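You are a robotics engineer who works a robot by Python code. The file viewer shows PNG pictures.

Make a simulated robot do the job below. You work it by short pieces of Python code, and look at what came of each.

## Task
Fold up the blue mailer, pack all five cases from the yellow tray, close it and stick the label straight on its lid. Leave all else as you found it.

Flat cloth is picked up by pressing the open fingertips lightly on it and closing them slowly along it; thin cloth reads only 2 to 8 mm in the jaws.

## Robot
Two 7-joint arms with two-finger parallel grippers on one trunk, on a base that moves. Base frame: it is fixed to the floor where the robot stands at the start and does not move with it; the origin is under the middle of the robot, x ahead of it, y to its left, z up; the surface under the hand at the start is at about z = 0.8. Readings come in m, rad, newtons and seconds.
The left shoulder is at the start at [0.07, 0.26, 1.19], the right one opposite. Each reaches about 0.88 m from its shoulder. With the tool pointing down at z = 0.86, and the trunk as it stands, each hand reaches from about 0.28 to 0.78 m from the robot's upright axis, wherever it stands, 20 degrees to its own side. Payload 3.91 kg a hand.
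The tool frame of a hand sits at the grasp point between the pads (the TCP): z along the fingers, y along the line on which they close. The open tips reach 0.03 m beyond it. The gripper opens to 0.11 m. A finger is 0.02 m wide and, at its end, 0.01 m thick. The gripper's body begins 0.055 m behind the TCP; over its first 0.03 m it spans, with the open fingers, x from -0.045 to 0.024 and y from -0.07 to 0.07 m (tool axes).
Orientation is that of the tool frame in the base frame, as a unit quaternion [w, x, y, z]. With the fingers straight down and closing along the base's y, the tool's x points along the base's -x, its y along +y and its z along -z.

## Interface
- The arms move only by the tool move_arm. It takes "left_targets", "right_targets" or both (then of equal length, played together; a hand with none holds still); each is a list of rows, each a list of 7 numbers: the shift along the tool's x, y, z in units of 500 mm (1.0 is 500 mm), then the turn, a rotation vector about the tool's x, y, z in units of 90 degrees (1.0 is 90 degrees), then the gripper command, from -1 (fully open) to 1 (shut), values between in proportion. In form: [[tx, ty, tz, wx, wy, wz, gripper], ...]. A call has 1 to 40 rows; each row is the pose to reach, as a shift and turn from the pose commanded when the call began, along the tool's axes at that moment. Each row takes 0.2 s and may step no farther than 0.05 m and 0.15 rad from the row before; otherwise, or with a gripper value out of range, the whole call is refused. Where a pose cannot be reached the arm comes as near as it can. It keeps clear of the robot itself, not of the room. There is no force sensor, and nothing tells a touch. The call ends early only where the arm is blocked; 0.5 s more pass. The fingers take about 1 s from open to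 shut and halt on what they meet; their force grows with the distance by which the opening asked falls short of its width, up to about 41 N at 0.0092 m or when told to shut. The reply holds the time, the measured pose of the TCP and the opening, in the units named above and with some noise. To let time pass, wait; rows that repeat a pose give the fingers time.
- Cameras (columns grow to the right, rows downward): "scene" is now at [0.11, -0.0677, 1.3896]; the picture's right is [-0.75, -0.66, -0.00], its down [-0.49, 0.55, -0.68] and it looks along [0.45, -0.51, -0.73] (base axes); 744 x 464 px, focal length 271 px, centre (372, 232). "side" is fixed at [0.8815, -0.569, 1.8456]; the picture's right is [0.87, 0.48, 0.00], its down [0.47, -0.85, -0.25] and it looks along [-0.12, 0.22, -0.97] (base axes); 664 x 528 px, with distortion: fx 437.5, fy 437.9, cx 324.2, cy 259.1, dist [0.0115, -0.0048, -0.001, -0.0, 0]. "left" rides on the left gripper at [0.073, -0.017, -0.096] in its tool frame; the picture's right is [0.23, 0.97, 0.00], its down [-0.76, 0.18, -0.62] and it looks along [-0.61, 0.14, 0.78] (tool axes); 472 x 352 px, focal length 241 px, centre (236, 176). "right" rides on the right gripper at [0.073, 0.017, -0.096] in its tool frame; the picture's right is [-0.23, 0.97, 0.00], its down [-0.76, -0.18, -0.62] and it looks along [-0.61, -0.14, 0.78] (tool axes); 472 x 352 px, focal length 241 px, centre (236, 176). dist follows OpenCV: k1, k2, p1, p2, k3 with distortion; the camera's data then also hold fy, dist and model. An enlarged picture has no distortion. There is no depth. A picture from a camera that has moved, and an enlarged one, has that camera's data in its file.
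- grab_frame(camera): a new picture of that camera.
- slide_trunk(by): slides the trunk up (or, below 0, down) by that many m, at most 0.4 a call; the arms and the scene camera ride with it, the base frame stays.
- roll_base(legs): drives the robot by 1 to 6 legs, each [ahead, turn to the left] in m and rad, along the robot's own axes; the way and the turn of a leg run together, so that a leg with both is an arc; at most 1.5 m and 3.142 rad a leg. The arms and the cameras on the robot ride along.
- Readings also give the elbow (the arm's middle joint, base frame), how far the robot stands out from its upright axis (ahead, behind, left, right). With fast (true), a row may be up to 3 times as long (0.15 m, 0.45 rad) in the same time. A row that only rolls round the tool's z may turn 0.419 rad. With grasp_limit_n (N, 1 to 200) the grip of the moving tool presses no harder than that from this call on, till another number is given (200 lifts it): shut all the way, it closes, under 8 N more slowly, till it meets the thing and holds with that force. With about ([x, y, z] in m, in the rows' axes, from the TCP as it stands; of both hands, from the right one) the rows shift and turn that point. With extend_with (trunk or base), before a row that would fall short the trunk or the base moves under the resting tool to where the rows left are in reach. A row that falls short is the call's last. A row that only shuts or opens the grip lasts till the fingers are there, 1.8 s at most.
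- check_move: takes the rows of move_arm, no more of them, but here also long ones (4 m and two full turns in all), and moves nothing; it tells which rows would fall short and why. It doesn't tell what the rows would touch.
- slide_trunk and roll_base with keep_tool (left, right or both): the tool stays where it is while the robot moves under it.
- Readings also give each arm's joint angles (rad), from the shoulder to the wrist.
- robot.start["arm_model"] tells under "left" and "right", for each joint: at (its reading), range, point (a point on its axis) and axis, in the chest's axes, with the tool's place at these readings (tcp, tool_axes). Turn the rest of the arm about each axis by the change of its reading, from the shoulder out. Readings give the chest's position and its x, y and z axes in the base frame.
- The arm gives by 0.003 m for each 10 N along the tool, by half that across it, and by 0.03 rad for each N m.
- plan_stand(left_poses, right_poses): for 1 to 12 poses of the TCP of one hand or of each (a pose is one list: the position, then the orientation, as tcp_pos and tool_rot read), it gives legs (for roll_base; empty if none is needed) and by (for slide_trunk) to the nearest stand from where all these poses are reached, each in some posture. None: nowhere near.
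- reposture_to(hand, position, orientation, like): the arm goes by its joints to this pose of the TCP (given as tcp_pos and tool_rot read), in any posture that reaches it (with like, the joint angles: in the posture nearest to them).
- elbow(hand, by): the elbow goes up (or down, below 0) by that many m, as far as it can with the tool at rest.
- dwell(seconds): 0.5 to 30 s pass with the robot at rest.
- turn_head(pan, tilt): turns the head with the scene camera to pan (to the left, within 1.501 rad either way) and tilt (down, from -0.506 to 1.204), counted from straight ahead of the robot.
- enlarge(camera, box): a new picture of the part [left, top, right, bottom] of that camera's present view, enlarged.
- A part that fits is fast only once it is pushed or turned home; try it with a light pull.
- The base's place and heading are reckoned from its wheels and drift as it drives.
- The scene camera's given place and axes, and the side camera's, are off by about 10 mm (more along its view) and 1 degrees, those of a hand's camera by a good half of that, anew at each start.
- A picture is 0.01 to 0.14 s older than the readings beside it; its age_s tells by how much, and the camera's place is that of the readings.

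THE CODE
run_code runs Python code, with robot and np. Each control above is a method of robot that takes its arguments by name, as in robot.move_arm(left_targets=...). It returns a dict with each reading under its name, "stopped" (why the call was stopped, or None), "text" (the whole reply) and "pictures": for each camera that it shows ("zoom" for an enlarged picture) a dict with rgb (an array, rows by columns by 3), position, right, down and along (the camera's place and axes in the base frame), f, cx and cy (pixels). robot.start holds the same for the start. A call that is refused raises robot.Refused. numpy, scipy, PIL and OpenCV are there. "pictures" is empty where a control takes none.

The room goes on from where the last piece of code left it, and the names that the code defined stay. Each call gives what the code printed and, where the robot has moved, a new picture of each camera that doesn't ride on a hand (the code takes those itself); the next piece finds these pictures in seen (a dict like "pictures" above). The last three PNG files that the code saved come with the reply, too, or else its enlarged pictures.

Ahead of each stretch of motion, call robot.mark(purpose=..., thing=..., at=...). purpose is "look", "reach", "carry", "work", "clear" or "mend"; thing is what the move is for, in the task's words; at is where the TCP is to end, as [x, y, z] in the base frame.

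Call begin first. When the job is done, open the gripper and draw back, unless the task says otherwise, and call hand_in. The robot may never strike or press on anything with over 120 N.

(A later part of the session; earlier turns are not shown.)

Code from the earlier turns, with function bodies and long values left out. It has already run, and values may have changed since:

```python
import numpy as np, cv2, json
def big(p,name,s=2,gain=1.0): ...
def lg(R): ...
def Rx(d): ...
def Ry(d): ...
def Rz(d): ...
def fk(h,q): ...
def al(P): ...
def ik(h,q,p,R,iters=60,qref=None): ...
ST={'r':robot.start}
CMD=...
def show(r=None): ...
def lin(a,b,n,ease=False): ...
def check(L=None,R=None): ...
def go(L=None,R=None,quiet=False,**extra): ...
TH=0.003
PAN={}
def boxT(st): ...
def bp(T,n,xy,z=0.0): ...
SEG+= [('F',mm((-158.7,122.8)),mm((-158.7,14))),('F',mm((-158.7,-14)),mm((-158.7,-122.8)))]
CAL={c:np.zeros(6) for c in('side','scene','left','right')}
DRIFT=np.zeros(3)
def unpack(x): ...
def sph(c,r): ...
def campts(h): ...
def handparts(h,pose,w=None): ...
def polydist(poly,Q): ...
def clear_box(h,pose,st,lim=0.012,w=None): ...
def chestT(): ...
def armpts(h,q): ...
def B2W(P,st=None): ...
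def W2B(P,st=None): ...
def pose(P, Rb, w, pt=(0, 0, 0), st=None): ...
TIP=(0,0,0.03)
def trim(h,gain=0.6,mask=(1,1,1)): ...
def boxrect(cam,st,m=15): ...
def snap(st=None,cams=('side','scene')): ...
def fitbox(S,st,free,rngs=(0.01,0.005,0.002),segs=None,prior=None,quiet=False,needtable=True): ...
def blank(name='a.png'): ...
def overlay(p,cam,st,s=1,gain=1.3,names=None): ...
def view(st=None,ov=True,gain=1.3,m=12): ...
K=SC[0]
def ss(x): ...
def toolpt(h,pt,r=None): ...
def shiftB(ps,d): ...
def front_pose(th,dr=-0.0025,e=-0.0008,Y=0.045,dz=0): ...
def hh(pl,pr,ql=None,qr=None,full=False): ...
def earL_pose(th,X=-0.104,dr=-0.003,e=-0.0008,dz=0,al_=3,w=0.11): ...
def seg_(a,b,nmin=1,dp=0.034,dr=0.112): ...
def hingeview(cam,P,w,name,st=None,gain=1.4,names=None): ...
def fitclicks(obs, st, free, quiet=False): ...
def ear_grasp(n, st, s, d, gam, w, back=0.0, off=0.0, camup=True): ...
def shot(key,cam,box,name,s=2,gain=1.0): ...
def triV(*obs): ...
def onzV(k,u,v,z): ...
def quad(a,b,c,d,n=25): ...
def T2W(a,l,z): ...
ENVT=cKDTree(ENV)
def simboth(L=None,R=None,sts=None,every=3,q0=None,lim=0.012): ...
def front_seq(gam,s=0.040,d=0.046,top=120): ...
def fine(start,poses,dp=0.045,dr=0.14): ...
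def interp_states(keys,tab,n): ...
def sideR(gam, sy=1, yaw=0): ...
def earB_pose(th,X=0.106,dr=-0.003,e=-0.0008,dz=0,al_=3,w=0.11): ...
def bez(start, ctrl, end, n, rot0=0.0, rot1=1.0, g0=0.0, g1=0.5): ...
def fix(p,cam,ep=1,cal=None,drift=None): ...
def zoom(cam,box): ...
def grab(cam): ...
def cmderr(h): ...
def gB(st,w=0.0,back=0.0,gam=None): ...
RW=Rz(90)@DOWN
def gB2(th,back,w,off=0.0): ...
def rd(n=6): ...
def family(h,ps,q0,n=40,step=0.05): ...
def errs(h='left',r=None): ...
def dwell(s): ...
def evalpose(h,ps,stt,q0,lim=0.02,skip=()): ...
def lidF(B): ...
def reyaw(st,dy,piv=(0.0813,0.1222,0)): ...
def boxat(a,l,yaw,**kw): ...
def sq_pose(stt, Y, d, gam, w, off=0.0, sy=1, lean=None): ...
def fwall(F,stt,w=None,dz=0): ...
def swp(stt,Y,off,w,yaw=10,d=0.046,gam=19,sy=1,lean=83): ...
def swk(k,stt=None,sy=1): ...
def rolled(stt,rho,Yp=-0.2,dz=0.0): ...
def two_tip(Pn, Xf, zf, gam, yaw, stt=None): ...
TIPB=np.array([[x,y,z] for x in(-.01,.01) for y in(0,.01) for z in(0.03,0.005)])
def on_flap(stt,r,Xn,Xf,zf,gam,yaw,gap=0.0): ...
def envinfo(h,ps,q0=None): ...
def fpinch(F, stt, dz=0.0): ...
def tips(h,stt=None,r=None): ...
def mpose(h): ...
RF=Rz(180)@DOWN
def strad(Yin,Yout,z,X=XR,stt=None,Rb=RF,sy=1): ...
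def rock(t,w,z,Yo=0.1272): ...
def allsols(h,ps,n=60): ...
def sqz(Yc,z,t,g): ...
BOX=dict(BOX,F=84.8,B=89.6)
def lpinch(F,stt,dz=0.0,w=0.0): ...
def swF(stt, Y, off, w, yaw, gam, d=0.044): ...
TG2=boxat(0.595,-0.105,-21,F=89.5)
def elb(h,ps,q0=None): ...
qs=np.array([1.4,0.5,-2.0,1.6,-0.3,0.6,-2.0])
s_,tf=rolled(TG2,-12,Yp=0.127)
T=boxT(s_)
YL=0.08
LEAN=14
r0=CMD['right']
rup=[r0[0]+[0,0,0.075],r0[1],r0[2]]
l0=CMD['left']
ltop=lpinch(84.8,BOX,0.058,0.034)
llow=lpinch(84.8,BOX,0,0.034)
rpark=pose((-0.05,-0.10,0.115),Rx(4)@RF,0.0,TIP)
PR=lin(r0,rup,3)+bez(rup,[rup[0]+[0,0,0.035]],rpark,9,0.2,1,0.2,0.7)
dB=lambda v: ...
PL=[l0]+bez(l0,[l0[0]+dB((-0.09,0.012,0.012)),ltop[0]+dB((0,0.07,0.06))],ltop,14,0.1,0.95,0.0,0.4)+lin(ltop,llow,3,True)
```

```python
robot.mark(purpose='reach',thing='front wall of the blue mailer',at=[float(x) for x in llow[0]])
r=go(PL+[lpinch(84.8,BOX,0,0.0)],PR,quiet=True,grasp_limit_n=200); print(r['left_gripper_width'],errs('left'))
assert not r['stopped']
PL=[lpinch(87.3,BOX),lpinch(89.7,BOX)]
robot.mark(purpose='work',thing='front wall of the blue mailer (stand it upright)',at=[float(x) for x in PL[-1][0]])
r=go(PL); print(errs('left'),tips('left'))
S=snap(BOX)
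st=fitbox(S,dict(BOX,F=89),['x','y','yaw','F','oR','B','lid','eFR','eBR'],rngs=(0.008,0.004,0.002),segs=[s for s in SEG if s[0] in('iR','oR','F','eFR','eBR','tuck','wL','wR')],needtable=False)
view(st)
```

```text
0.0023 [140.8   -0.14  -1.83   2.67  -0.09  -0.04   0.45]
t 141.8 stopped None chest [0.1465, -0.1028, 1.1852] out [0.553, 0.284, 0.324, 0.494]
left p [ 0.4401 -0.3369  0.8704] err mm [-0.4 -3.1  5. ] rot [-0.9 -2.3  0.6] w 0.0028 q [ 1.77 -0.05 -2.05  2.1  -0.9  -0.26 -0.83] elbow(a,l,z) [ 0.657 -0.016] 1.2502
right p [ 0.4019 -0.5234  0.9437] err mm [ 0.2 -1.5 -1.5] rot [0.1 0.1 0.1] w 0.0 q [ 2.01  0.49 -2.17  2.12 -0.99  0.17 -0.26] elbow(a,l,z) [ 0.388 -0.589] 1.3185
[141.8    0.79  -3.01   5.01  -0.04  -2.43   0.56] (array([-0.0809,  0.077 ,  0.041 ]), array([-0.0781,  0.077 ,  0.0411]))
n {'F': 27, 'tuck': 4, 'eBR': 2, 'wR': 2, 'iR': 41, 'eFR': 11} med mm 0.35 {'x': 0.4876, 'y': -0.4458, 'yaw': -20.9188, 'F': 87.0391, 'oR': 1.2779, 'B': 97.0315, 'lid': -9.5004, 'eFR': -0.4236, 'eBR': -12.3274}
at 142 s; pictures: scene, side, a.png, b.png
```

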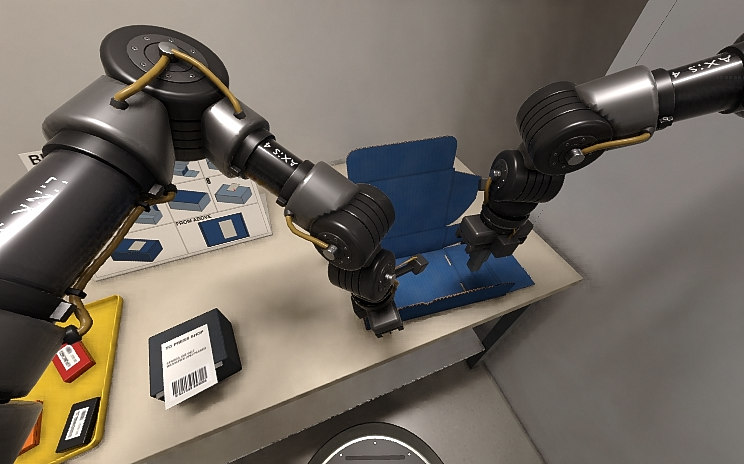

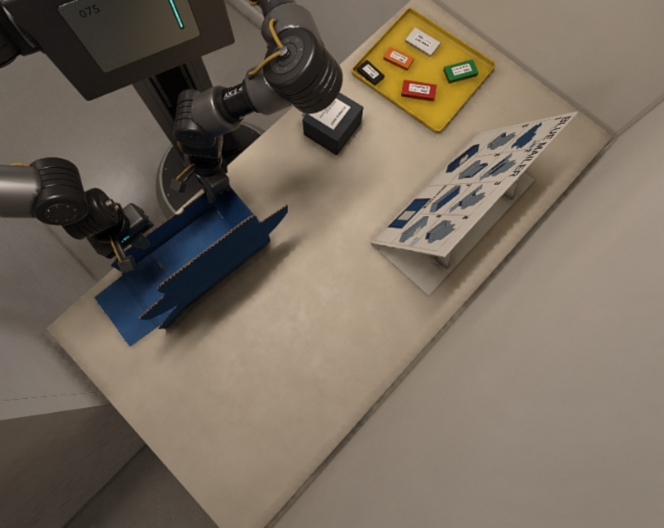

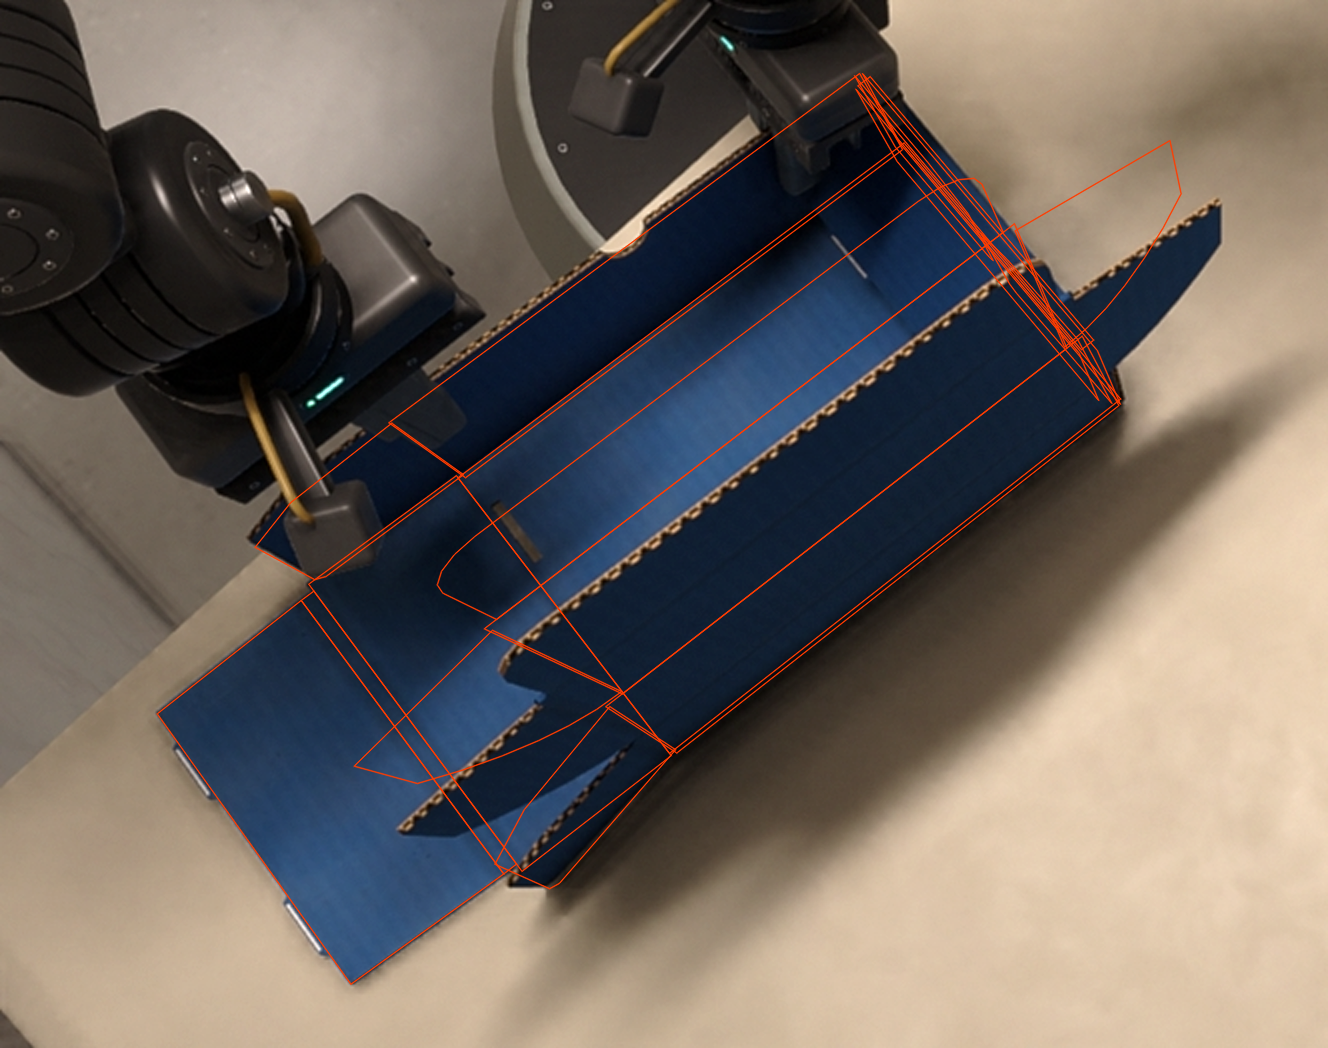

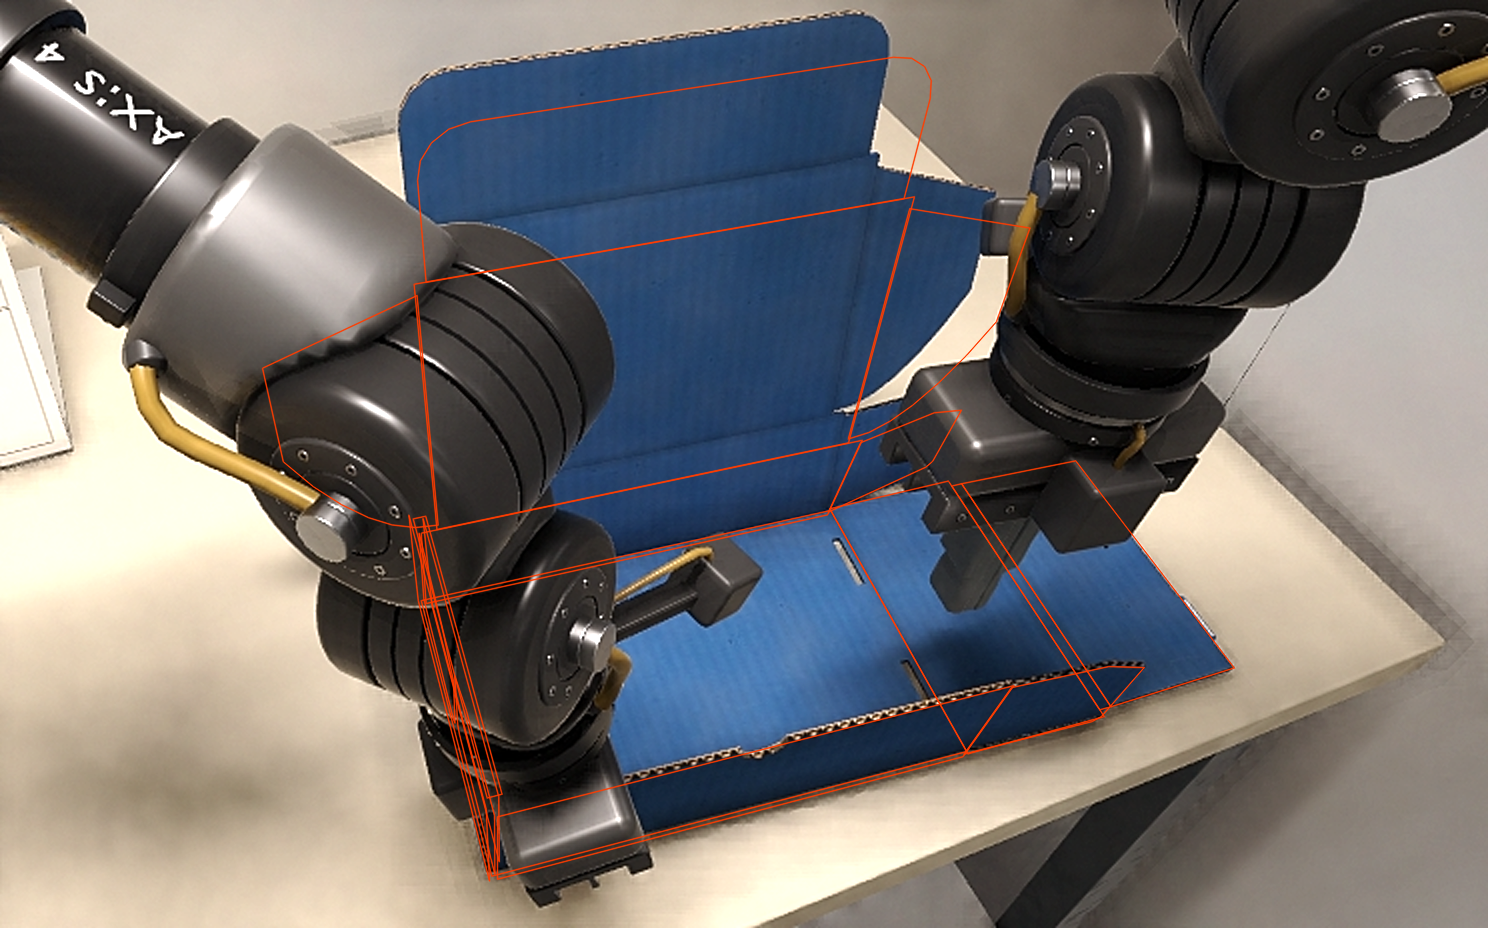

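```python
st=dict(BOX,F=85,B=85,pitch=2,lid=0.5,z=BOX['z']+0.003,x=0.4876,y=-0.4458)
S=snap(st)
sg_=[s for s in SEG if s[0] in('iR','oR','F','eFR','eBR','tuck','wL','wR')]
st=fitbox(S,st,['B'],rngs=(0.02,0.01),segs=[s for s in sg_ if s[0] in('tuck','wL','wR')],needtable=False)
st=fitbox(S,st,['x','y','z','yaw','pitch','roll','F','B','lid','eBR'],rngs=(0.006,0.003,0.002),segs=sg_,needtable=False)
hingeview('side',B2W((-0.02,0.115,0.03)),60,'a.png',st,names=['iL','base'],gain=2.0)
g=grab('left'); big(g,'b.png',3,1.8)
g=grab('right'); big(g,'c.png',2,1.5)
```

```text
n {'tuck': 54, 'wL': 18, 'wR': 24} med mm 0.43 {'B': 84.2308}
n {'F': 30, 'tuck': 51, 'wL': 18, 'eFR': 16, 'wR': 21, 'iR': 41, 'eBR': 2} med mm 0.17 {'x': 0.4877, 'y': -0.4461, 'z': 0.8033, 'yaw': -21.0437, 'pitch': 1.2158, 'roll': -0.0031, 'F': 84.8644, 'B': 83.463, 'lid': 0.575, 'eBR': -10.4626}
at 142 s; pictures: a.png, b.png, c.png
```

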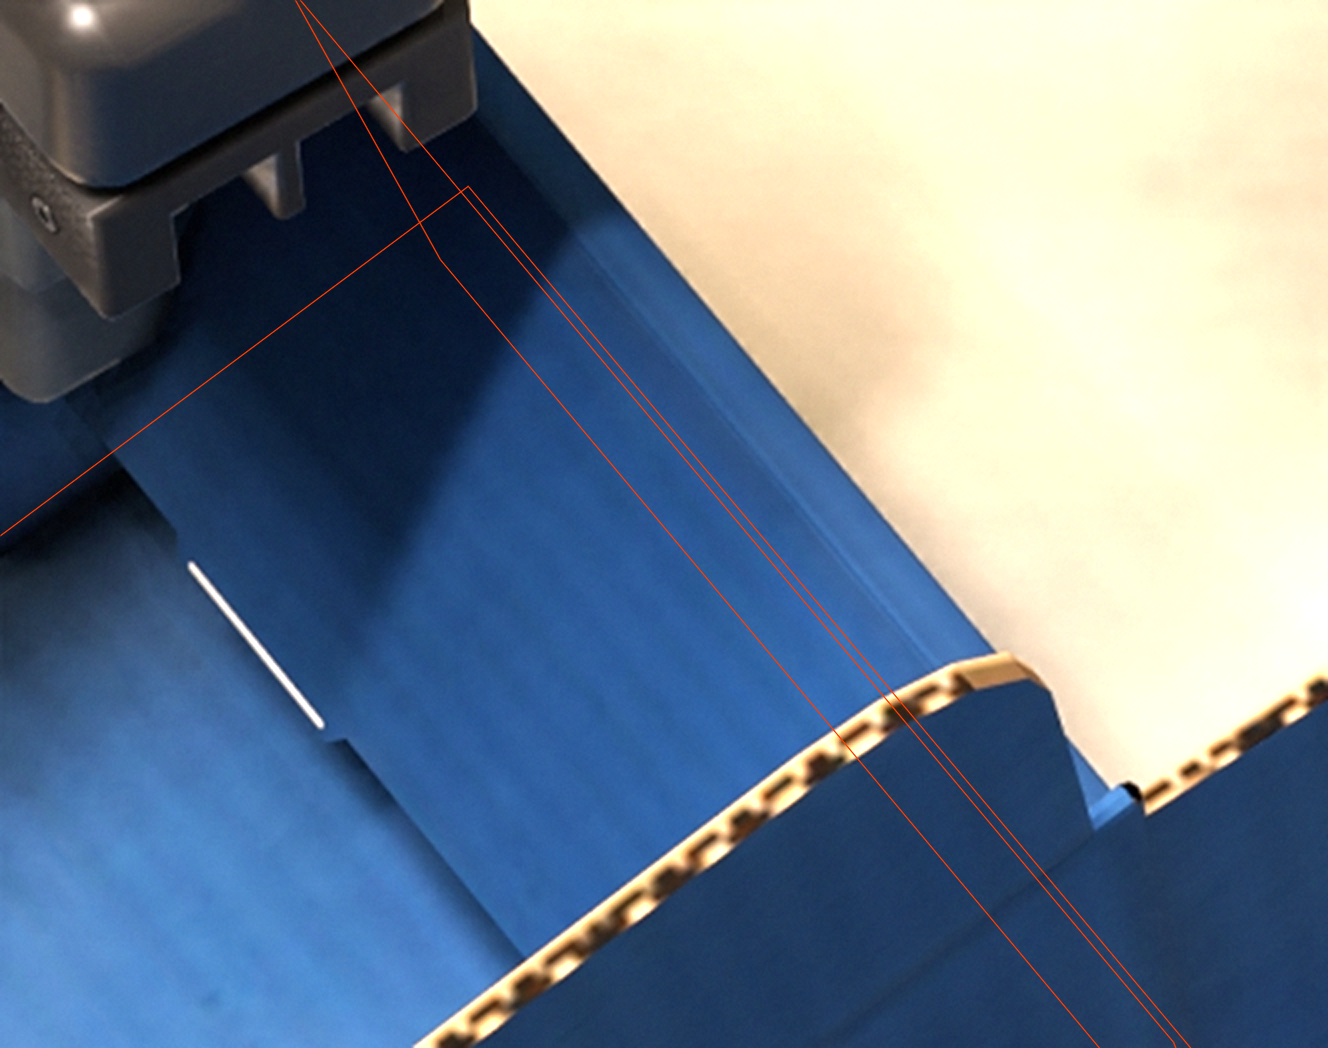

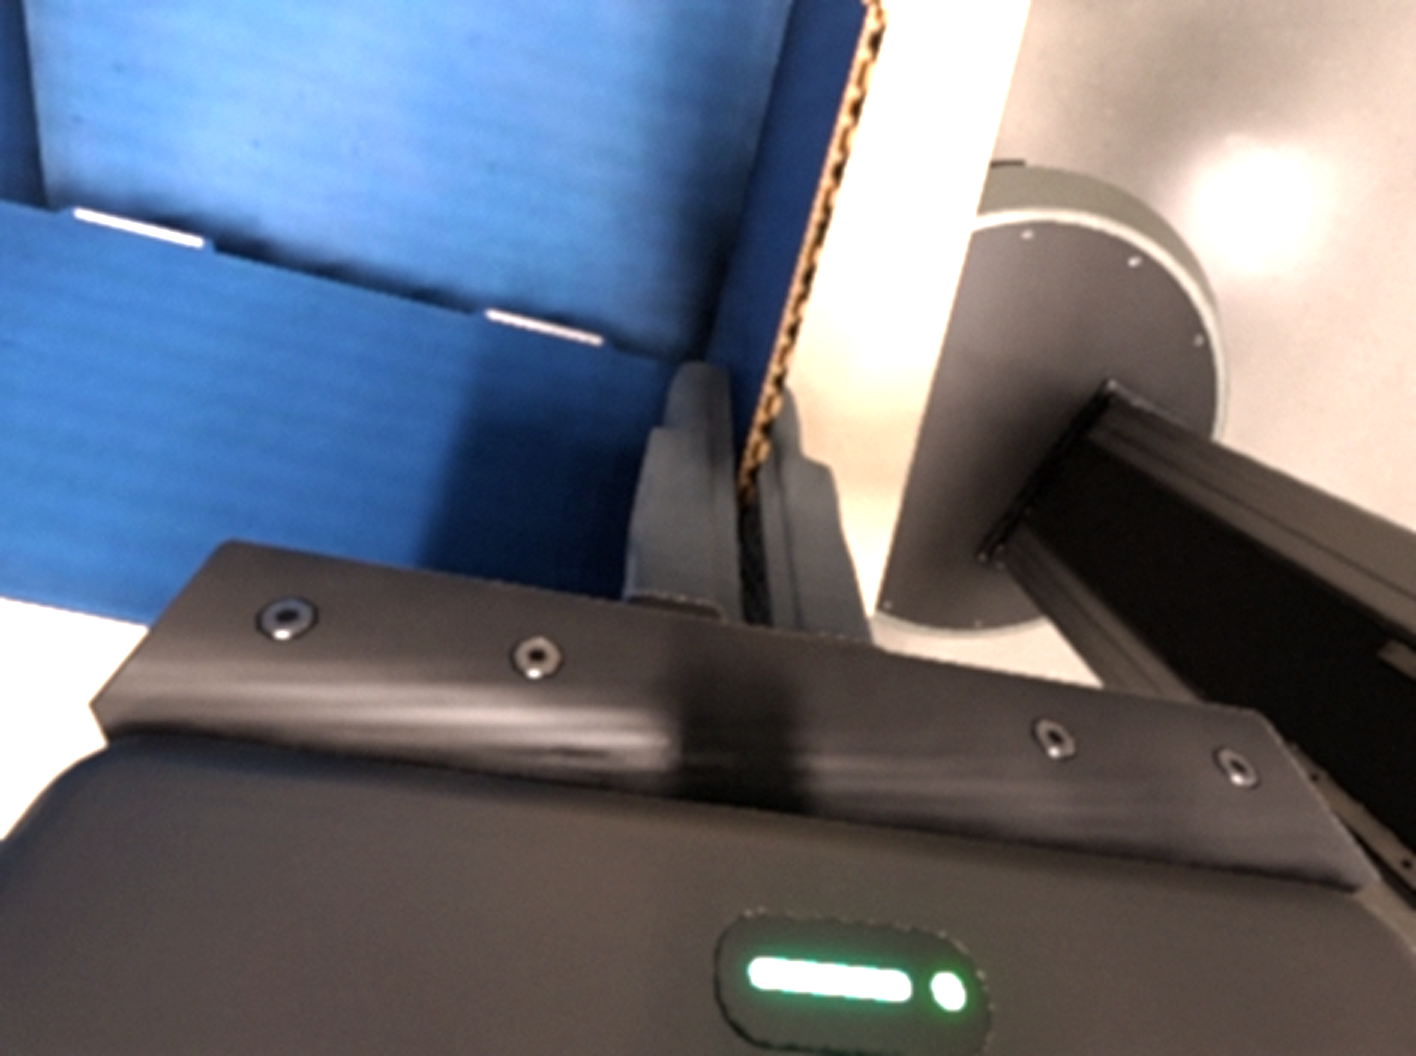

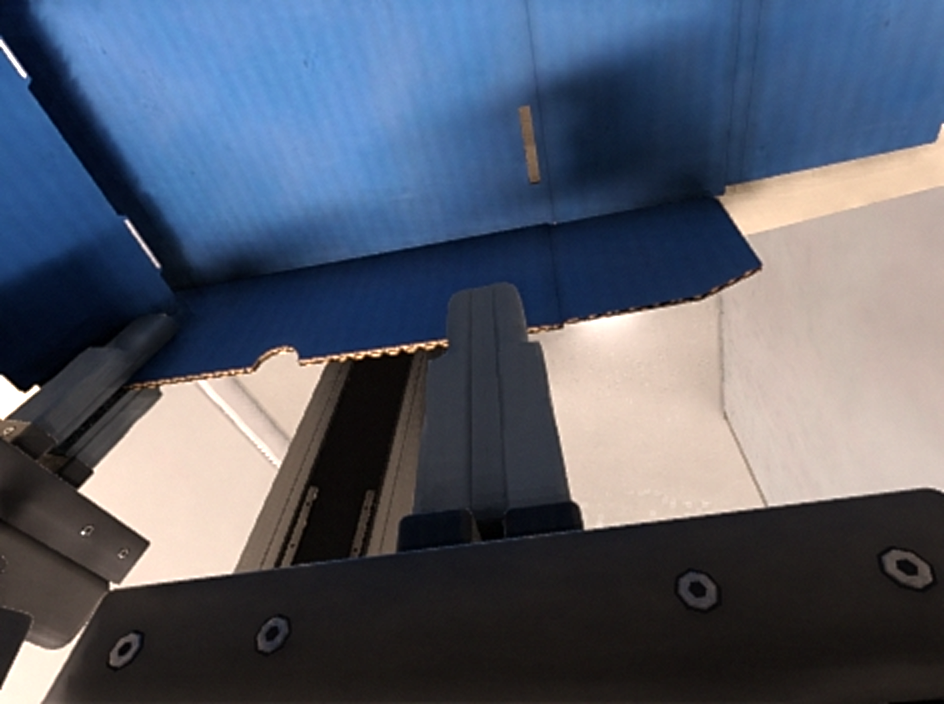

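```python
BOX=dict(BOX,x=0.4868,y=-0.4457,yaw=-21.05,F=84.9,B=83.5,oL=84,sL=75,iL=72,eBR=-10)
YP=-0.062; ZP=0.036
def rpinch(F,stt=None,dz=0.0,w=0.0,along=0.0):
    Rb=Ry(F-90); P=np.array([-0.0813*K,YP,TH/2+dz])+Rb@np.array([0,0,ZP-TH/2+along])
    return pose(P,Rb@RW,w,TIP,stt or BOX)
r0=CMD['right']
rtop=rpinch(85,w=0.036,along=0.056); rlow=rpinch(85,w=0.036)
PR=bez(r0,[r0[0]+dB((-0.03,0,0.005))],rtop,12,0,1,0.2,0.7)+lin(rtop,rlow,3,True)
lrel=lpinch(85,BOX,0.001)
PL=lin(CMD['left'],lrel,3)
print(len(PR),len(fine(CMD['right'],PR,0.05,0.149)))
simboth(PL,PR,[BOX]*len(PR),every=2,lim=0.012)
check(PL,PR)
```

```text
15 17
0  hh 0.062  l q[ 1.8 -0.  -2.1  2.1 -0.9 -0.3 -0.9] {'f+:F': -1.5, 'f+:iL': 7.2, 'f-:F': -0.8, 'f-:iL': -1.3} r q[ 2.   0.5 -2.2  2.1 -1.   0.2 -0.1] WALL -0.670 {}
2  hh 0.056  l q[ 1.8 -0.1 -2.1  2.1 -0.9 -0.3 -0.8] {'f+:F': -1.4, 'f+:iL': 7.9, 'f-:F': -1.4, 'f-:iL': -1.3} r q[ 2.   0.5 -2.1  2.2 -1.   0.1  0.1] WALL -0.673 {}
4  hh 0.050  l q[ 1.8 -0.1 -2.1  2.1 -0.9 -0.3 -0.8] {'f+:F': -1.4, 'f+:iL': 7.9, 'f-:F': -1.4, 'f-:iL': -1.3} r q[ 2.   0.5 -2.1  2.3 -1.   0.1  0.5] WALL -0.671 {}
6  hh 0.045  l q[ 1.8 -0.1 -2.1  2.1 -0.9 -0.3 -0.8] {'f+:F': -1.4, 'f+:iL': 7.9, 'f-:F': -1.4, 'f-:iL': -1.3} r q[ 2.   0.5 -2.1  2.3 -1.  -0.   0.9] WALL -0.663 {}
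8  hh 0.035  l q[ 1.8 -0.1 -2.1  2.1 -0.9 -0.3 -0.8] {'f+:F': -1.4, 'f+:iL': 7.9, 'f-:F': -1.4, 'f-:iL': -1.3} r q[ 2.   0.4 -2.1  2.3 -1.  -0.   1.2] WALL -0.651 {}
10  hh 0.027  l q[ 1.8 -0.1 -2.1  2.1 -0.9 -0.3 -0.8] {'f+:F': -1.4, 'f+:iL': 7.9, 'f-:F': -1.4, 'f-:iL': -1.3} r q[ 2.   0.4 -2.1  2.3 -1.  -0.1  1.5] {}
12  hh 0.025  l q[ 1.8 -0.1 -2.1  2.1 -0.9 -0.3 -0.8] {'f+:F': -1.4, 'f+:iL': 7.9, 'f-:F': -1.4, 'f-:iL': -1.3} r q[ 1.9  0.4 -2.1  2.3 -1.  -0.1  1.6] {}
14  hh 0.025  l q[ 1.8 -0.1 -2.1  2.1 -0.9 -0.3 -0.8] {'f+:F': -1.4, 'f+:iL': 7.9, 'f-:F': -1.4, 'f-:iL': -1.3} r q[ 1.8  0.3 -2.2  2.2 -1.  -0.2  1.5] {}
every row is in reach
at 142 s; pictures: scene, side
```

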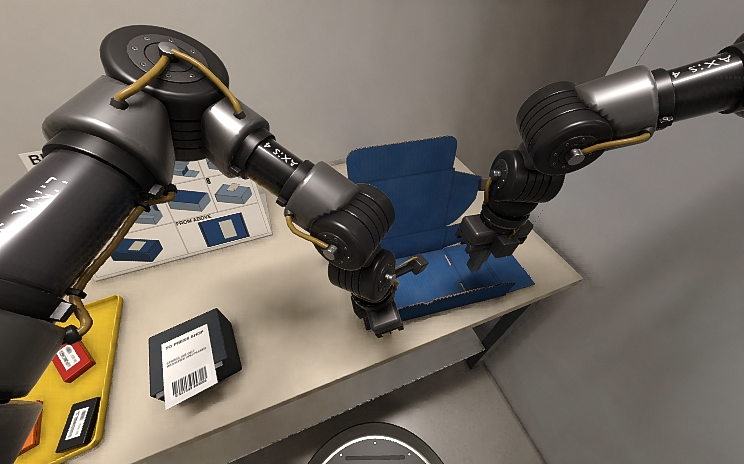

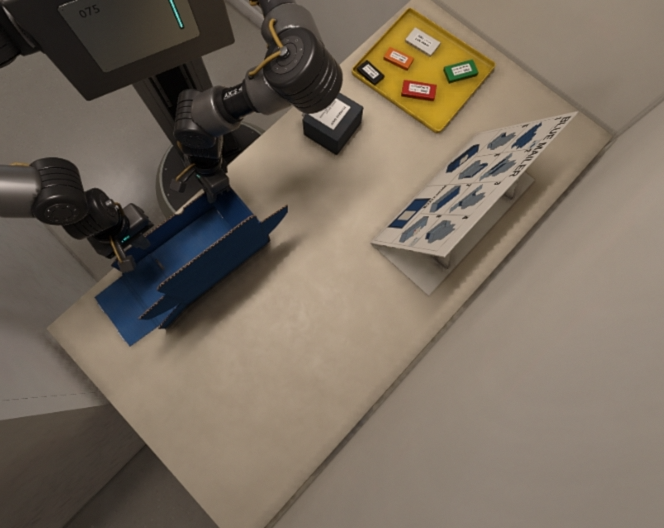

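```python
print(TIPB)
big(grab('side'),'a.png',2); big(grab('scene'),'b.png',2); big(grab('right'),'c.png',2)
```

```text
[[-0.01   0.     0.03 ]
 [-0.01   0.     0.005]
 [-0.01   0.01   0.03 ]
 [-0.01   0.01   0.005]
 [ 0.01   0.     0.03 ]
 [ 0.01   0.     0.005]
 [ 0.01   0.01   0.03 ]
 [ 0.01   0.01   0.005]]
at 142 s; pictures: a.png, b.png, c.png
```

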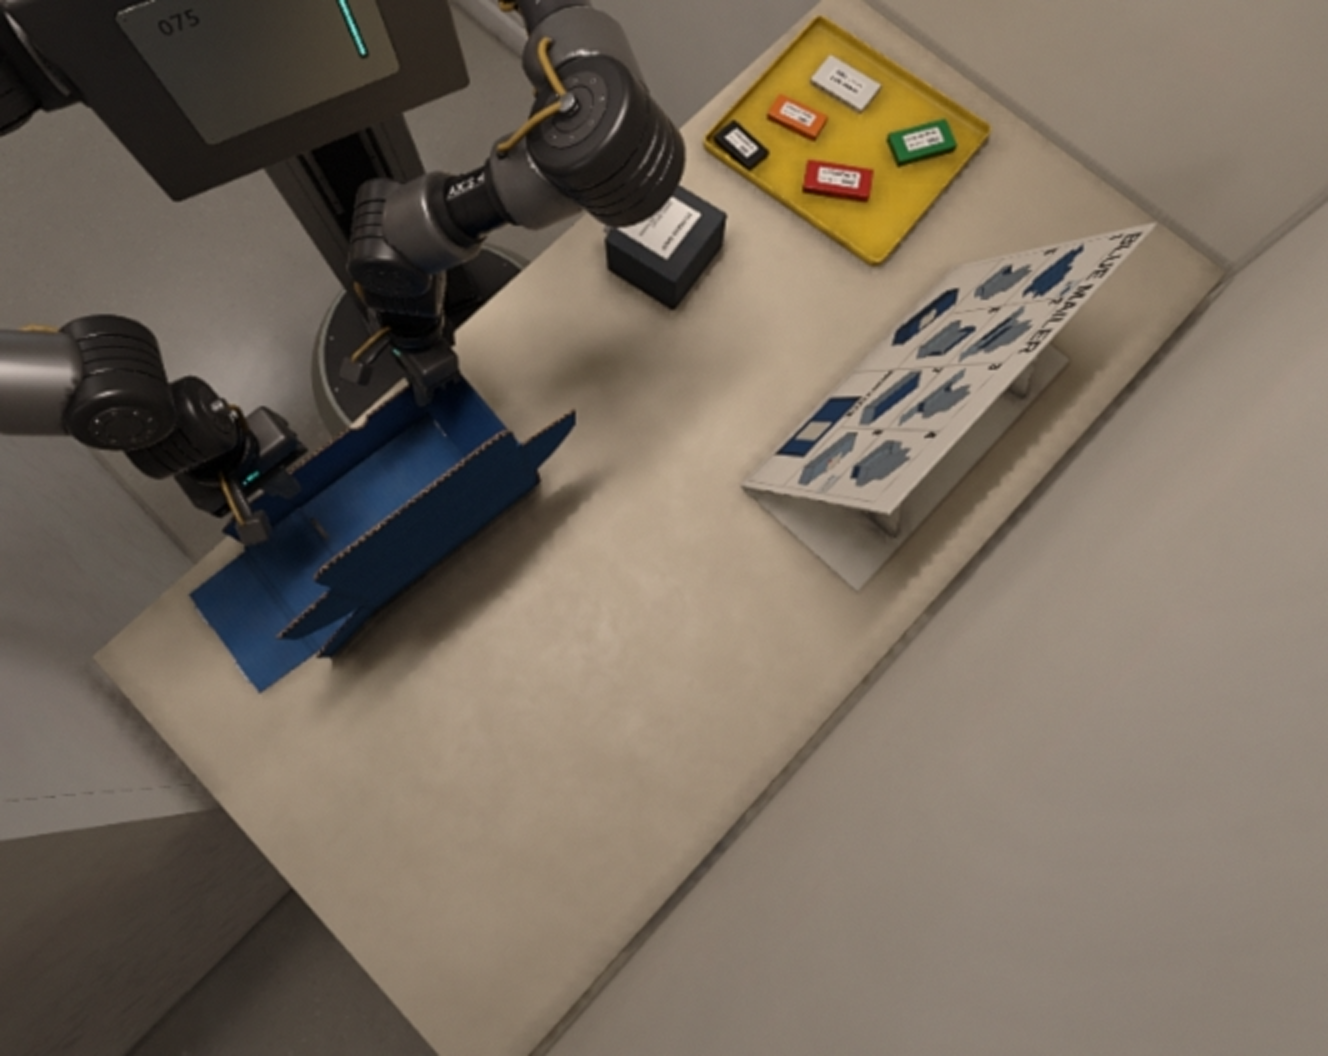

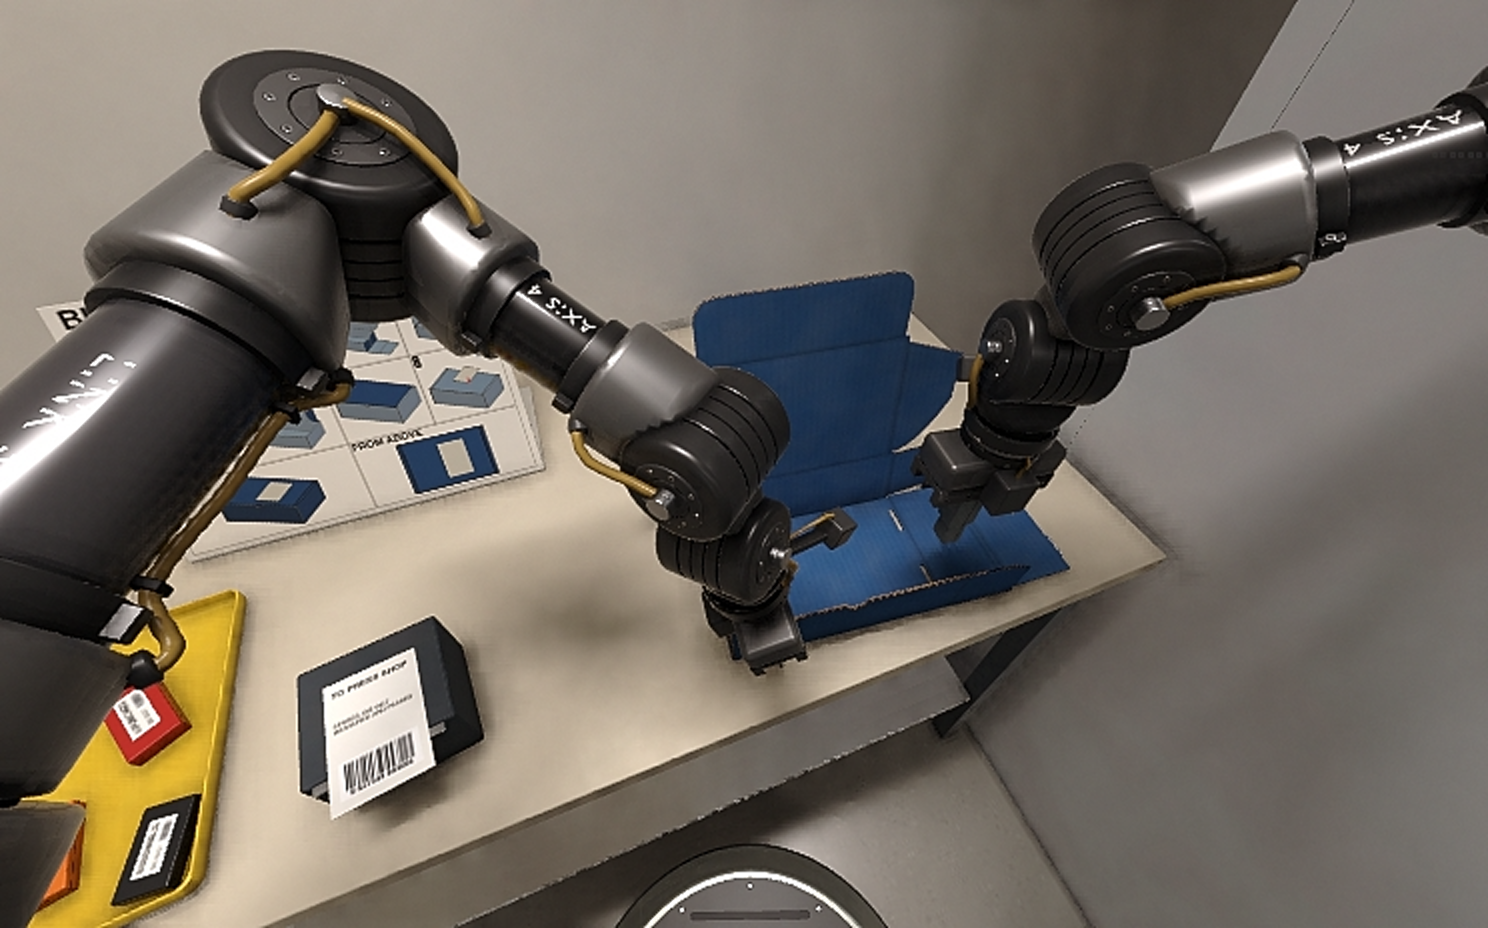

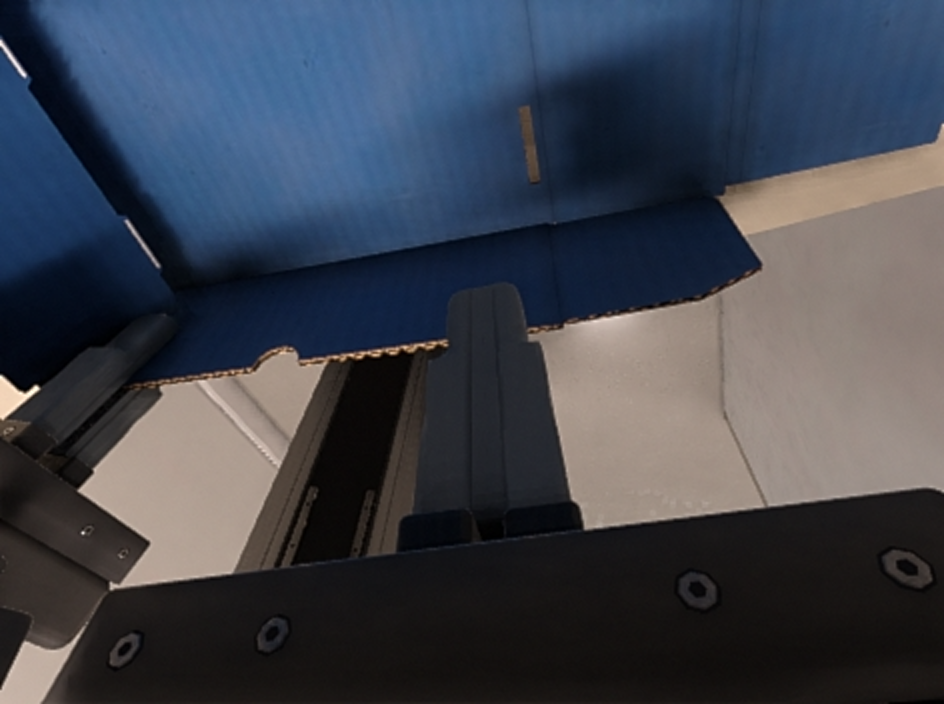

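```python
print(len(PL),len(PR))
for p in PL: print('L',np.round(W2B(p[0]+p[1]@TIP),4),np.round(np.degrees(lg(Rz(-BOX['yaw'])@p[1]@RW.T)),1),round((1-p[2])*0.055,4))
for p in PR: print('R',np.round(W2B(p[0]+p[1]@TIP),4),np.round(np.degrees(lg(Rz(-BOX['yaw'])@p[1]@RW.T)),1),round((1-p[2])*0.055,4))
print(RW,RF)
PRf=fine(CMD['right'],PR,0.048,0.145)
simboth(PL,PRf,[BOX],every=2)
show()
```

```text
3 15
L [-0.0837  0.0803  0.0363] [-14.   -1.8  -0.3] 0.0
L [-0.0841  0.0802  0.0366] [-14.   -3.4  -0.5] 0.0
L [-0.0846  0.08    0.0369] [-14.   -5.   -0.6] 0.0
R [-0.0553 -0.0994  0.1155] [ 2.9 -3.3 84.1] 0.0
R [-0.0596 -0.0988  0.1158] [ 2.7 -3.5 77.4] 0.0
R [-0.0646 -0.0973  0.1155] [ 2.4 -3.8 69.9] 0.0036
R [-0.0698 -0.0946  0.1143] [ 2.2 -4.  61.9] 0.0096
R [-0.0746 -0.0909  0.1122] [ 1.9 -4.2 53.5] 0.0156
R [-0.0786 -0.0864  0.1094] [ 1.6 -4.3 44.9] 0.0216
R [-0.0818 -0.0815  0.1061] [ 1.3 -4.5 36.3] 0.0276
R [-0.0843 -0.0767  0.1027] [ 1.  -4.7 28. ] 0.0336
R [-0.0862 -0.0721  0.0993] [ 0.7 -4.8 19.9] 0.036
R [-0.0876 -0.0679  0.0962] [ 0.4 -4.9 12.5] 0.036
R [-0.0887 -0.0645  0.0936] [ 0.2 -4.9  5.8] 0.036
R [-0.0893 -0.062   0.0917] [ 0. -5.  0.] 0.036
R [-0.0879 -0.062   0.0751] [-0. -5.  0.] 0.036
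R [-0.0859 -0.062   0.0524] [-0. -5.  0.] 0.036
R [-0.0845 -0.062   0.0359] [-0. -5.  0.] 0.036
[[-0. -1.  0.]
 [-1.  0.  0.]
 [ 0.  0. -1.]] [[ 1. -0.  0.]
 [-0. -1.  0.]
 [ 0.  0. -1.]]
0  hh 0.062  l q[ 1.8 -0.  -2.1  2.1 -0.9 -0.3 -0.9] {'f+:F': -1.5, 'f+:iL': 7.2, 'f-:F': -0.8, 'f-:iL': -1.3} r q[ 2.   0.5 -2.2  2.1 -1.   0.2 -0.1] WALL -0.670 {}
2  hh 0.056  l q[ 1.8 -0.1 -2.1  2.1 -0.9 -0.3 -0.8] {'f+:F': -1.4, 'f+:iL': 7.9, 'f-:F': -1.4, 'f-:iL': -1.3} r q[ 2.   0.5 -2.1  2.2 -1.   0.1  0.1] WALL -0.673 {}
4  hh 0.051  l q[ 1.8 -0.1 -2.1  2.1 -0.9 -0.3 -0.8] {'f+:F': -1.4, 'f+:iL': 7.9, 'f-:F': -1.4, 'f-:iL': -1.3} r q[ 2.   0.5 -2.1  2.2 -1.   0.1  0.4] WALL -0.673 {}
6  hh 0.048  l q[ 1.8 -0.1 -2.1  2.1 -0.9 -0.3 -0.8] {'f+:F': -1.4, 'f+:iL': 7.9, 'f-:F': -1.4, 'f-:iL': -1.3} r q[ 2.   0.5 -2.1  2.3 -1.   0.   0.6] WALL -0.670 {}
8  hh 0.046  l q[ 1.8 -0.1 -2.1  2.1 -0.9 -0.3 -0.8] {'f+:F': -1.4, 'f+:iL': 7.9, 'f-:F': -1.4, 'f-:iL': -1.3} r q[ 2.   0.5 -2.1  2.3 -1.   0.   0.8] WALL -0.666 {}
10  hh 0.044  l q[ 1.8 -0.1 -2.1  2.1 -0.9 -0.3 -0.8] {'f+:F': -1.4, 'f+:iL': 7.9, 'f-:F': -1.4, 'f-:iL': -1.3} r q[ 2.   0.5 -2.1  2.3 -1.  -0.   0.9] WALL -0.660 {}
12  hh 0.035  l q[ 1.8 -0.1 -2.1  2.1 -0.9 -0.3 -0.8] {'f+:F': -1.4, 'f+:iL': 7.9, 'f-:F': -1.4, 'f-:iL': -1.3} r q[ 2.   0.4 -2.1  2.3 -1.  -0.   1.2] WALL -0.651 {}
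14  hh 0.027  l q[ 1.8 -0.1 -2.1  2.1 -0.9 -0.3 -0.8] {'f+:F': -1.4, 'f+:iL': 7.9, 'f-:F': -1.4, 'f-:iL': -1.3} r q[ 2.   0.4 -2.1  2.3 -1.  -0.1  1.5] {}
16  hh 0.025  l q[ 1.8 -0.1 -2.1  2.1 -0.9 -0.3 -0.8] {'f+:F': -1.4, 'f+:iL': 7.9, 'f-:F': -1.4, 'f-:iL': -1.3} r q[ 1.9  0.4 -2.2  2.3 -1.  -0.1  1.6] {}
18  hh 0.025  l q[ 1.8 -0.1 -2.1  2.1 -0.9 -0.3 -0.8] {'f+:F': -1.4, 'f+:iL': 7.9, 'f-:F': -1.4, 'f-:iL': -1.3} r q[ 1.8  0.3 -2.2  2.2 -1.  -0.2  1.5] {}
t 141.8 stopped None chest [0.1465, -0.1028, 1.1852] out [0.553, 0.284, 0.324, 0.494]
left p [ 0.4401 -0.3369  0.8704] err mm [-0.4 -3.1  5. ] rot [-0.9 -2.3  0.6] w 0.0028 q [ 1.77 -0.05 -2.05  2.1  -0.9  -0.26 -0.83] elbow(a,l,z) [ 0.657 -0.016] 1.2502
right p [ 0.4019 -0.5234  0.9437] err mm [ 0.2 -1.5 -1.5] rot [0.1 0.1 0.1] w 0.0 q [ 2.01  0.49 -2.17  2.12 -0.99  0.17 -0.26] elbow(a,l,z) [ 0.388 -0.589] 1.3185
at 142 s; pictures: none, as the robot has not moved
```

```python
YP=-0.066
for p in PR[4:]: pass
sh=dB((0,-0.004,0))
PR2=[[p[0]+sh*min(1,(i+1)/10),p[1],p[2]] for i,p in enumerate(PR)]
PRf=fine(CMD['right'],PR2,0.048,0.145)
end=rpinch(85,w=0.036); print(np.round(end[0]-PRf[-1][0],4))
robot.mark(purpose='mend',thing='blue mailer front wall (hold it to redo the left wall)',at=[float(x) for x in end[0]])
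go(PL,PRf)
big(grab('right'),'c.png',2); view(ov=False)
```

```text
[-0.  0.  0.]
t 146.1 stopped None chest [0.1473, -0.1025, 1.1876] out [0.516, 0.284, 0.323, 0.444]
left p [ 0.4353 -0.3356  0.8693] err mm [-1.6 -2.6  3.2] rot [-0.2 -0.5  0.5] w 0.0026 q [ 1.78 -0.09 -2.06  2.12 -0.93 -0.32 -0.78] elbow(a,l,z) [ 0.649 -0.031] 1.2503
right p [ 0.3839 -0.4781  0.8641] err mm [ 2.1 -2.1 -1.9] rot [0.  0.1 0.3] w 0.036 q [ 1.82  0.36 -2.2   2.24 -1.   -0.22  1.52] elbow(a,l,z) [ 0.44  -0.558] 1.26
at 146 s; pictures: scene, side, c.png, a.png, b.png
```

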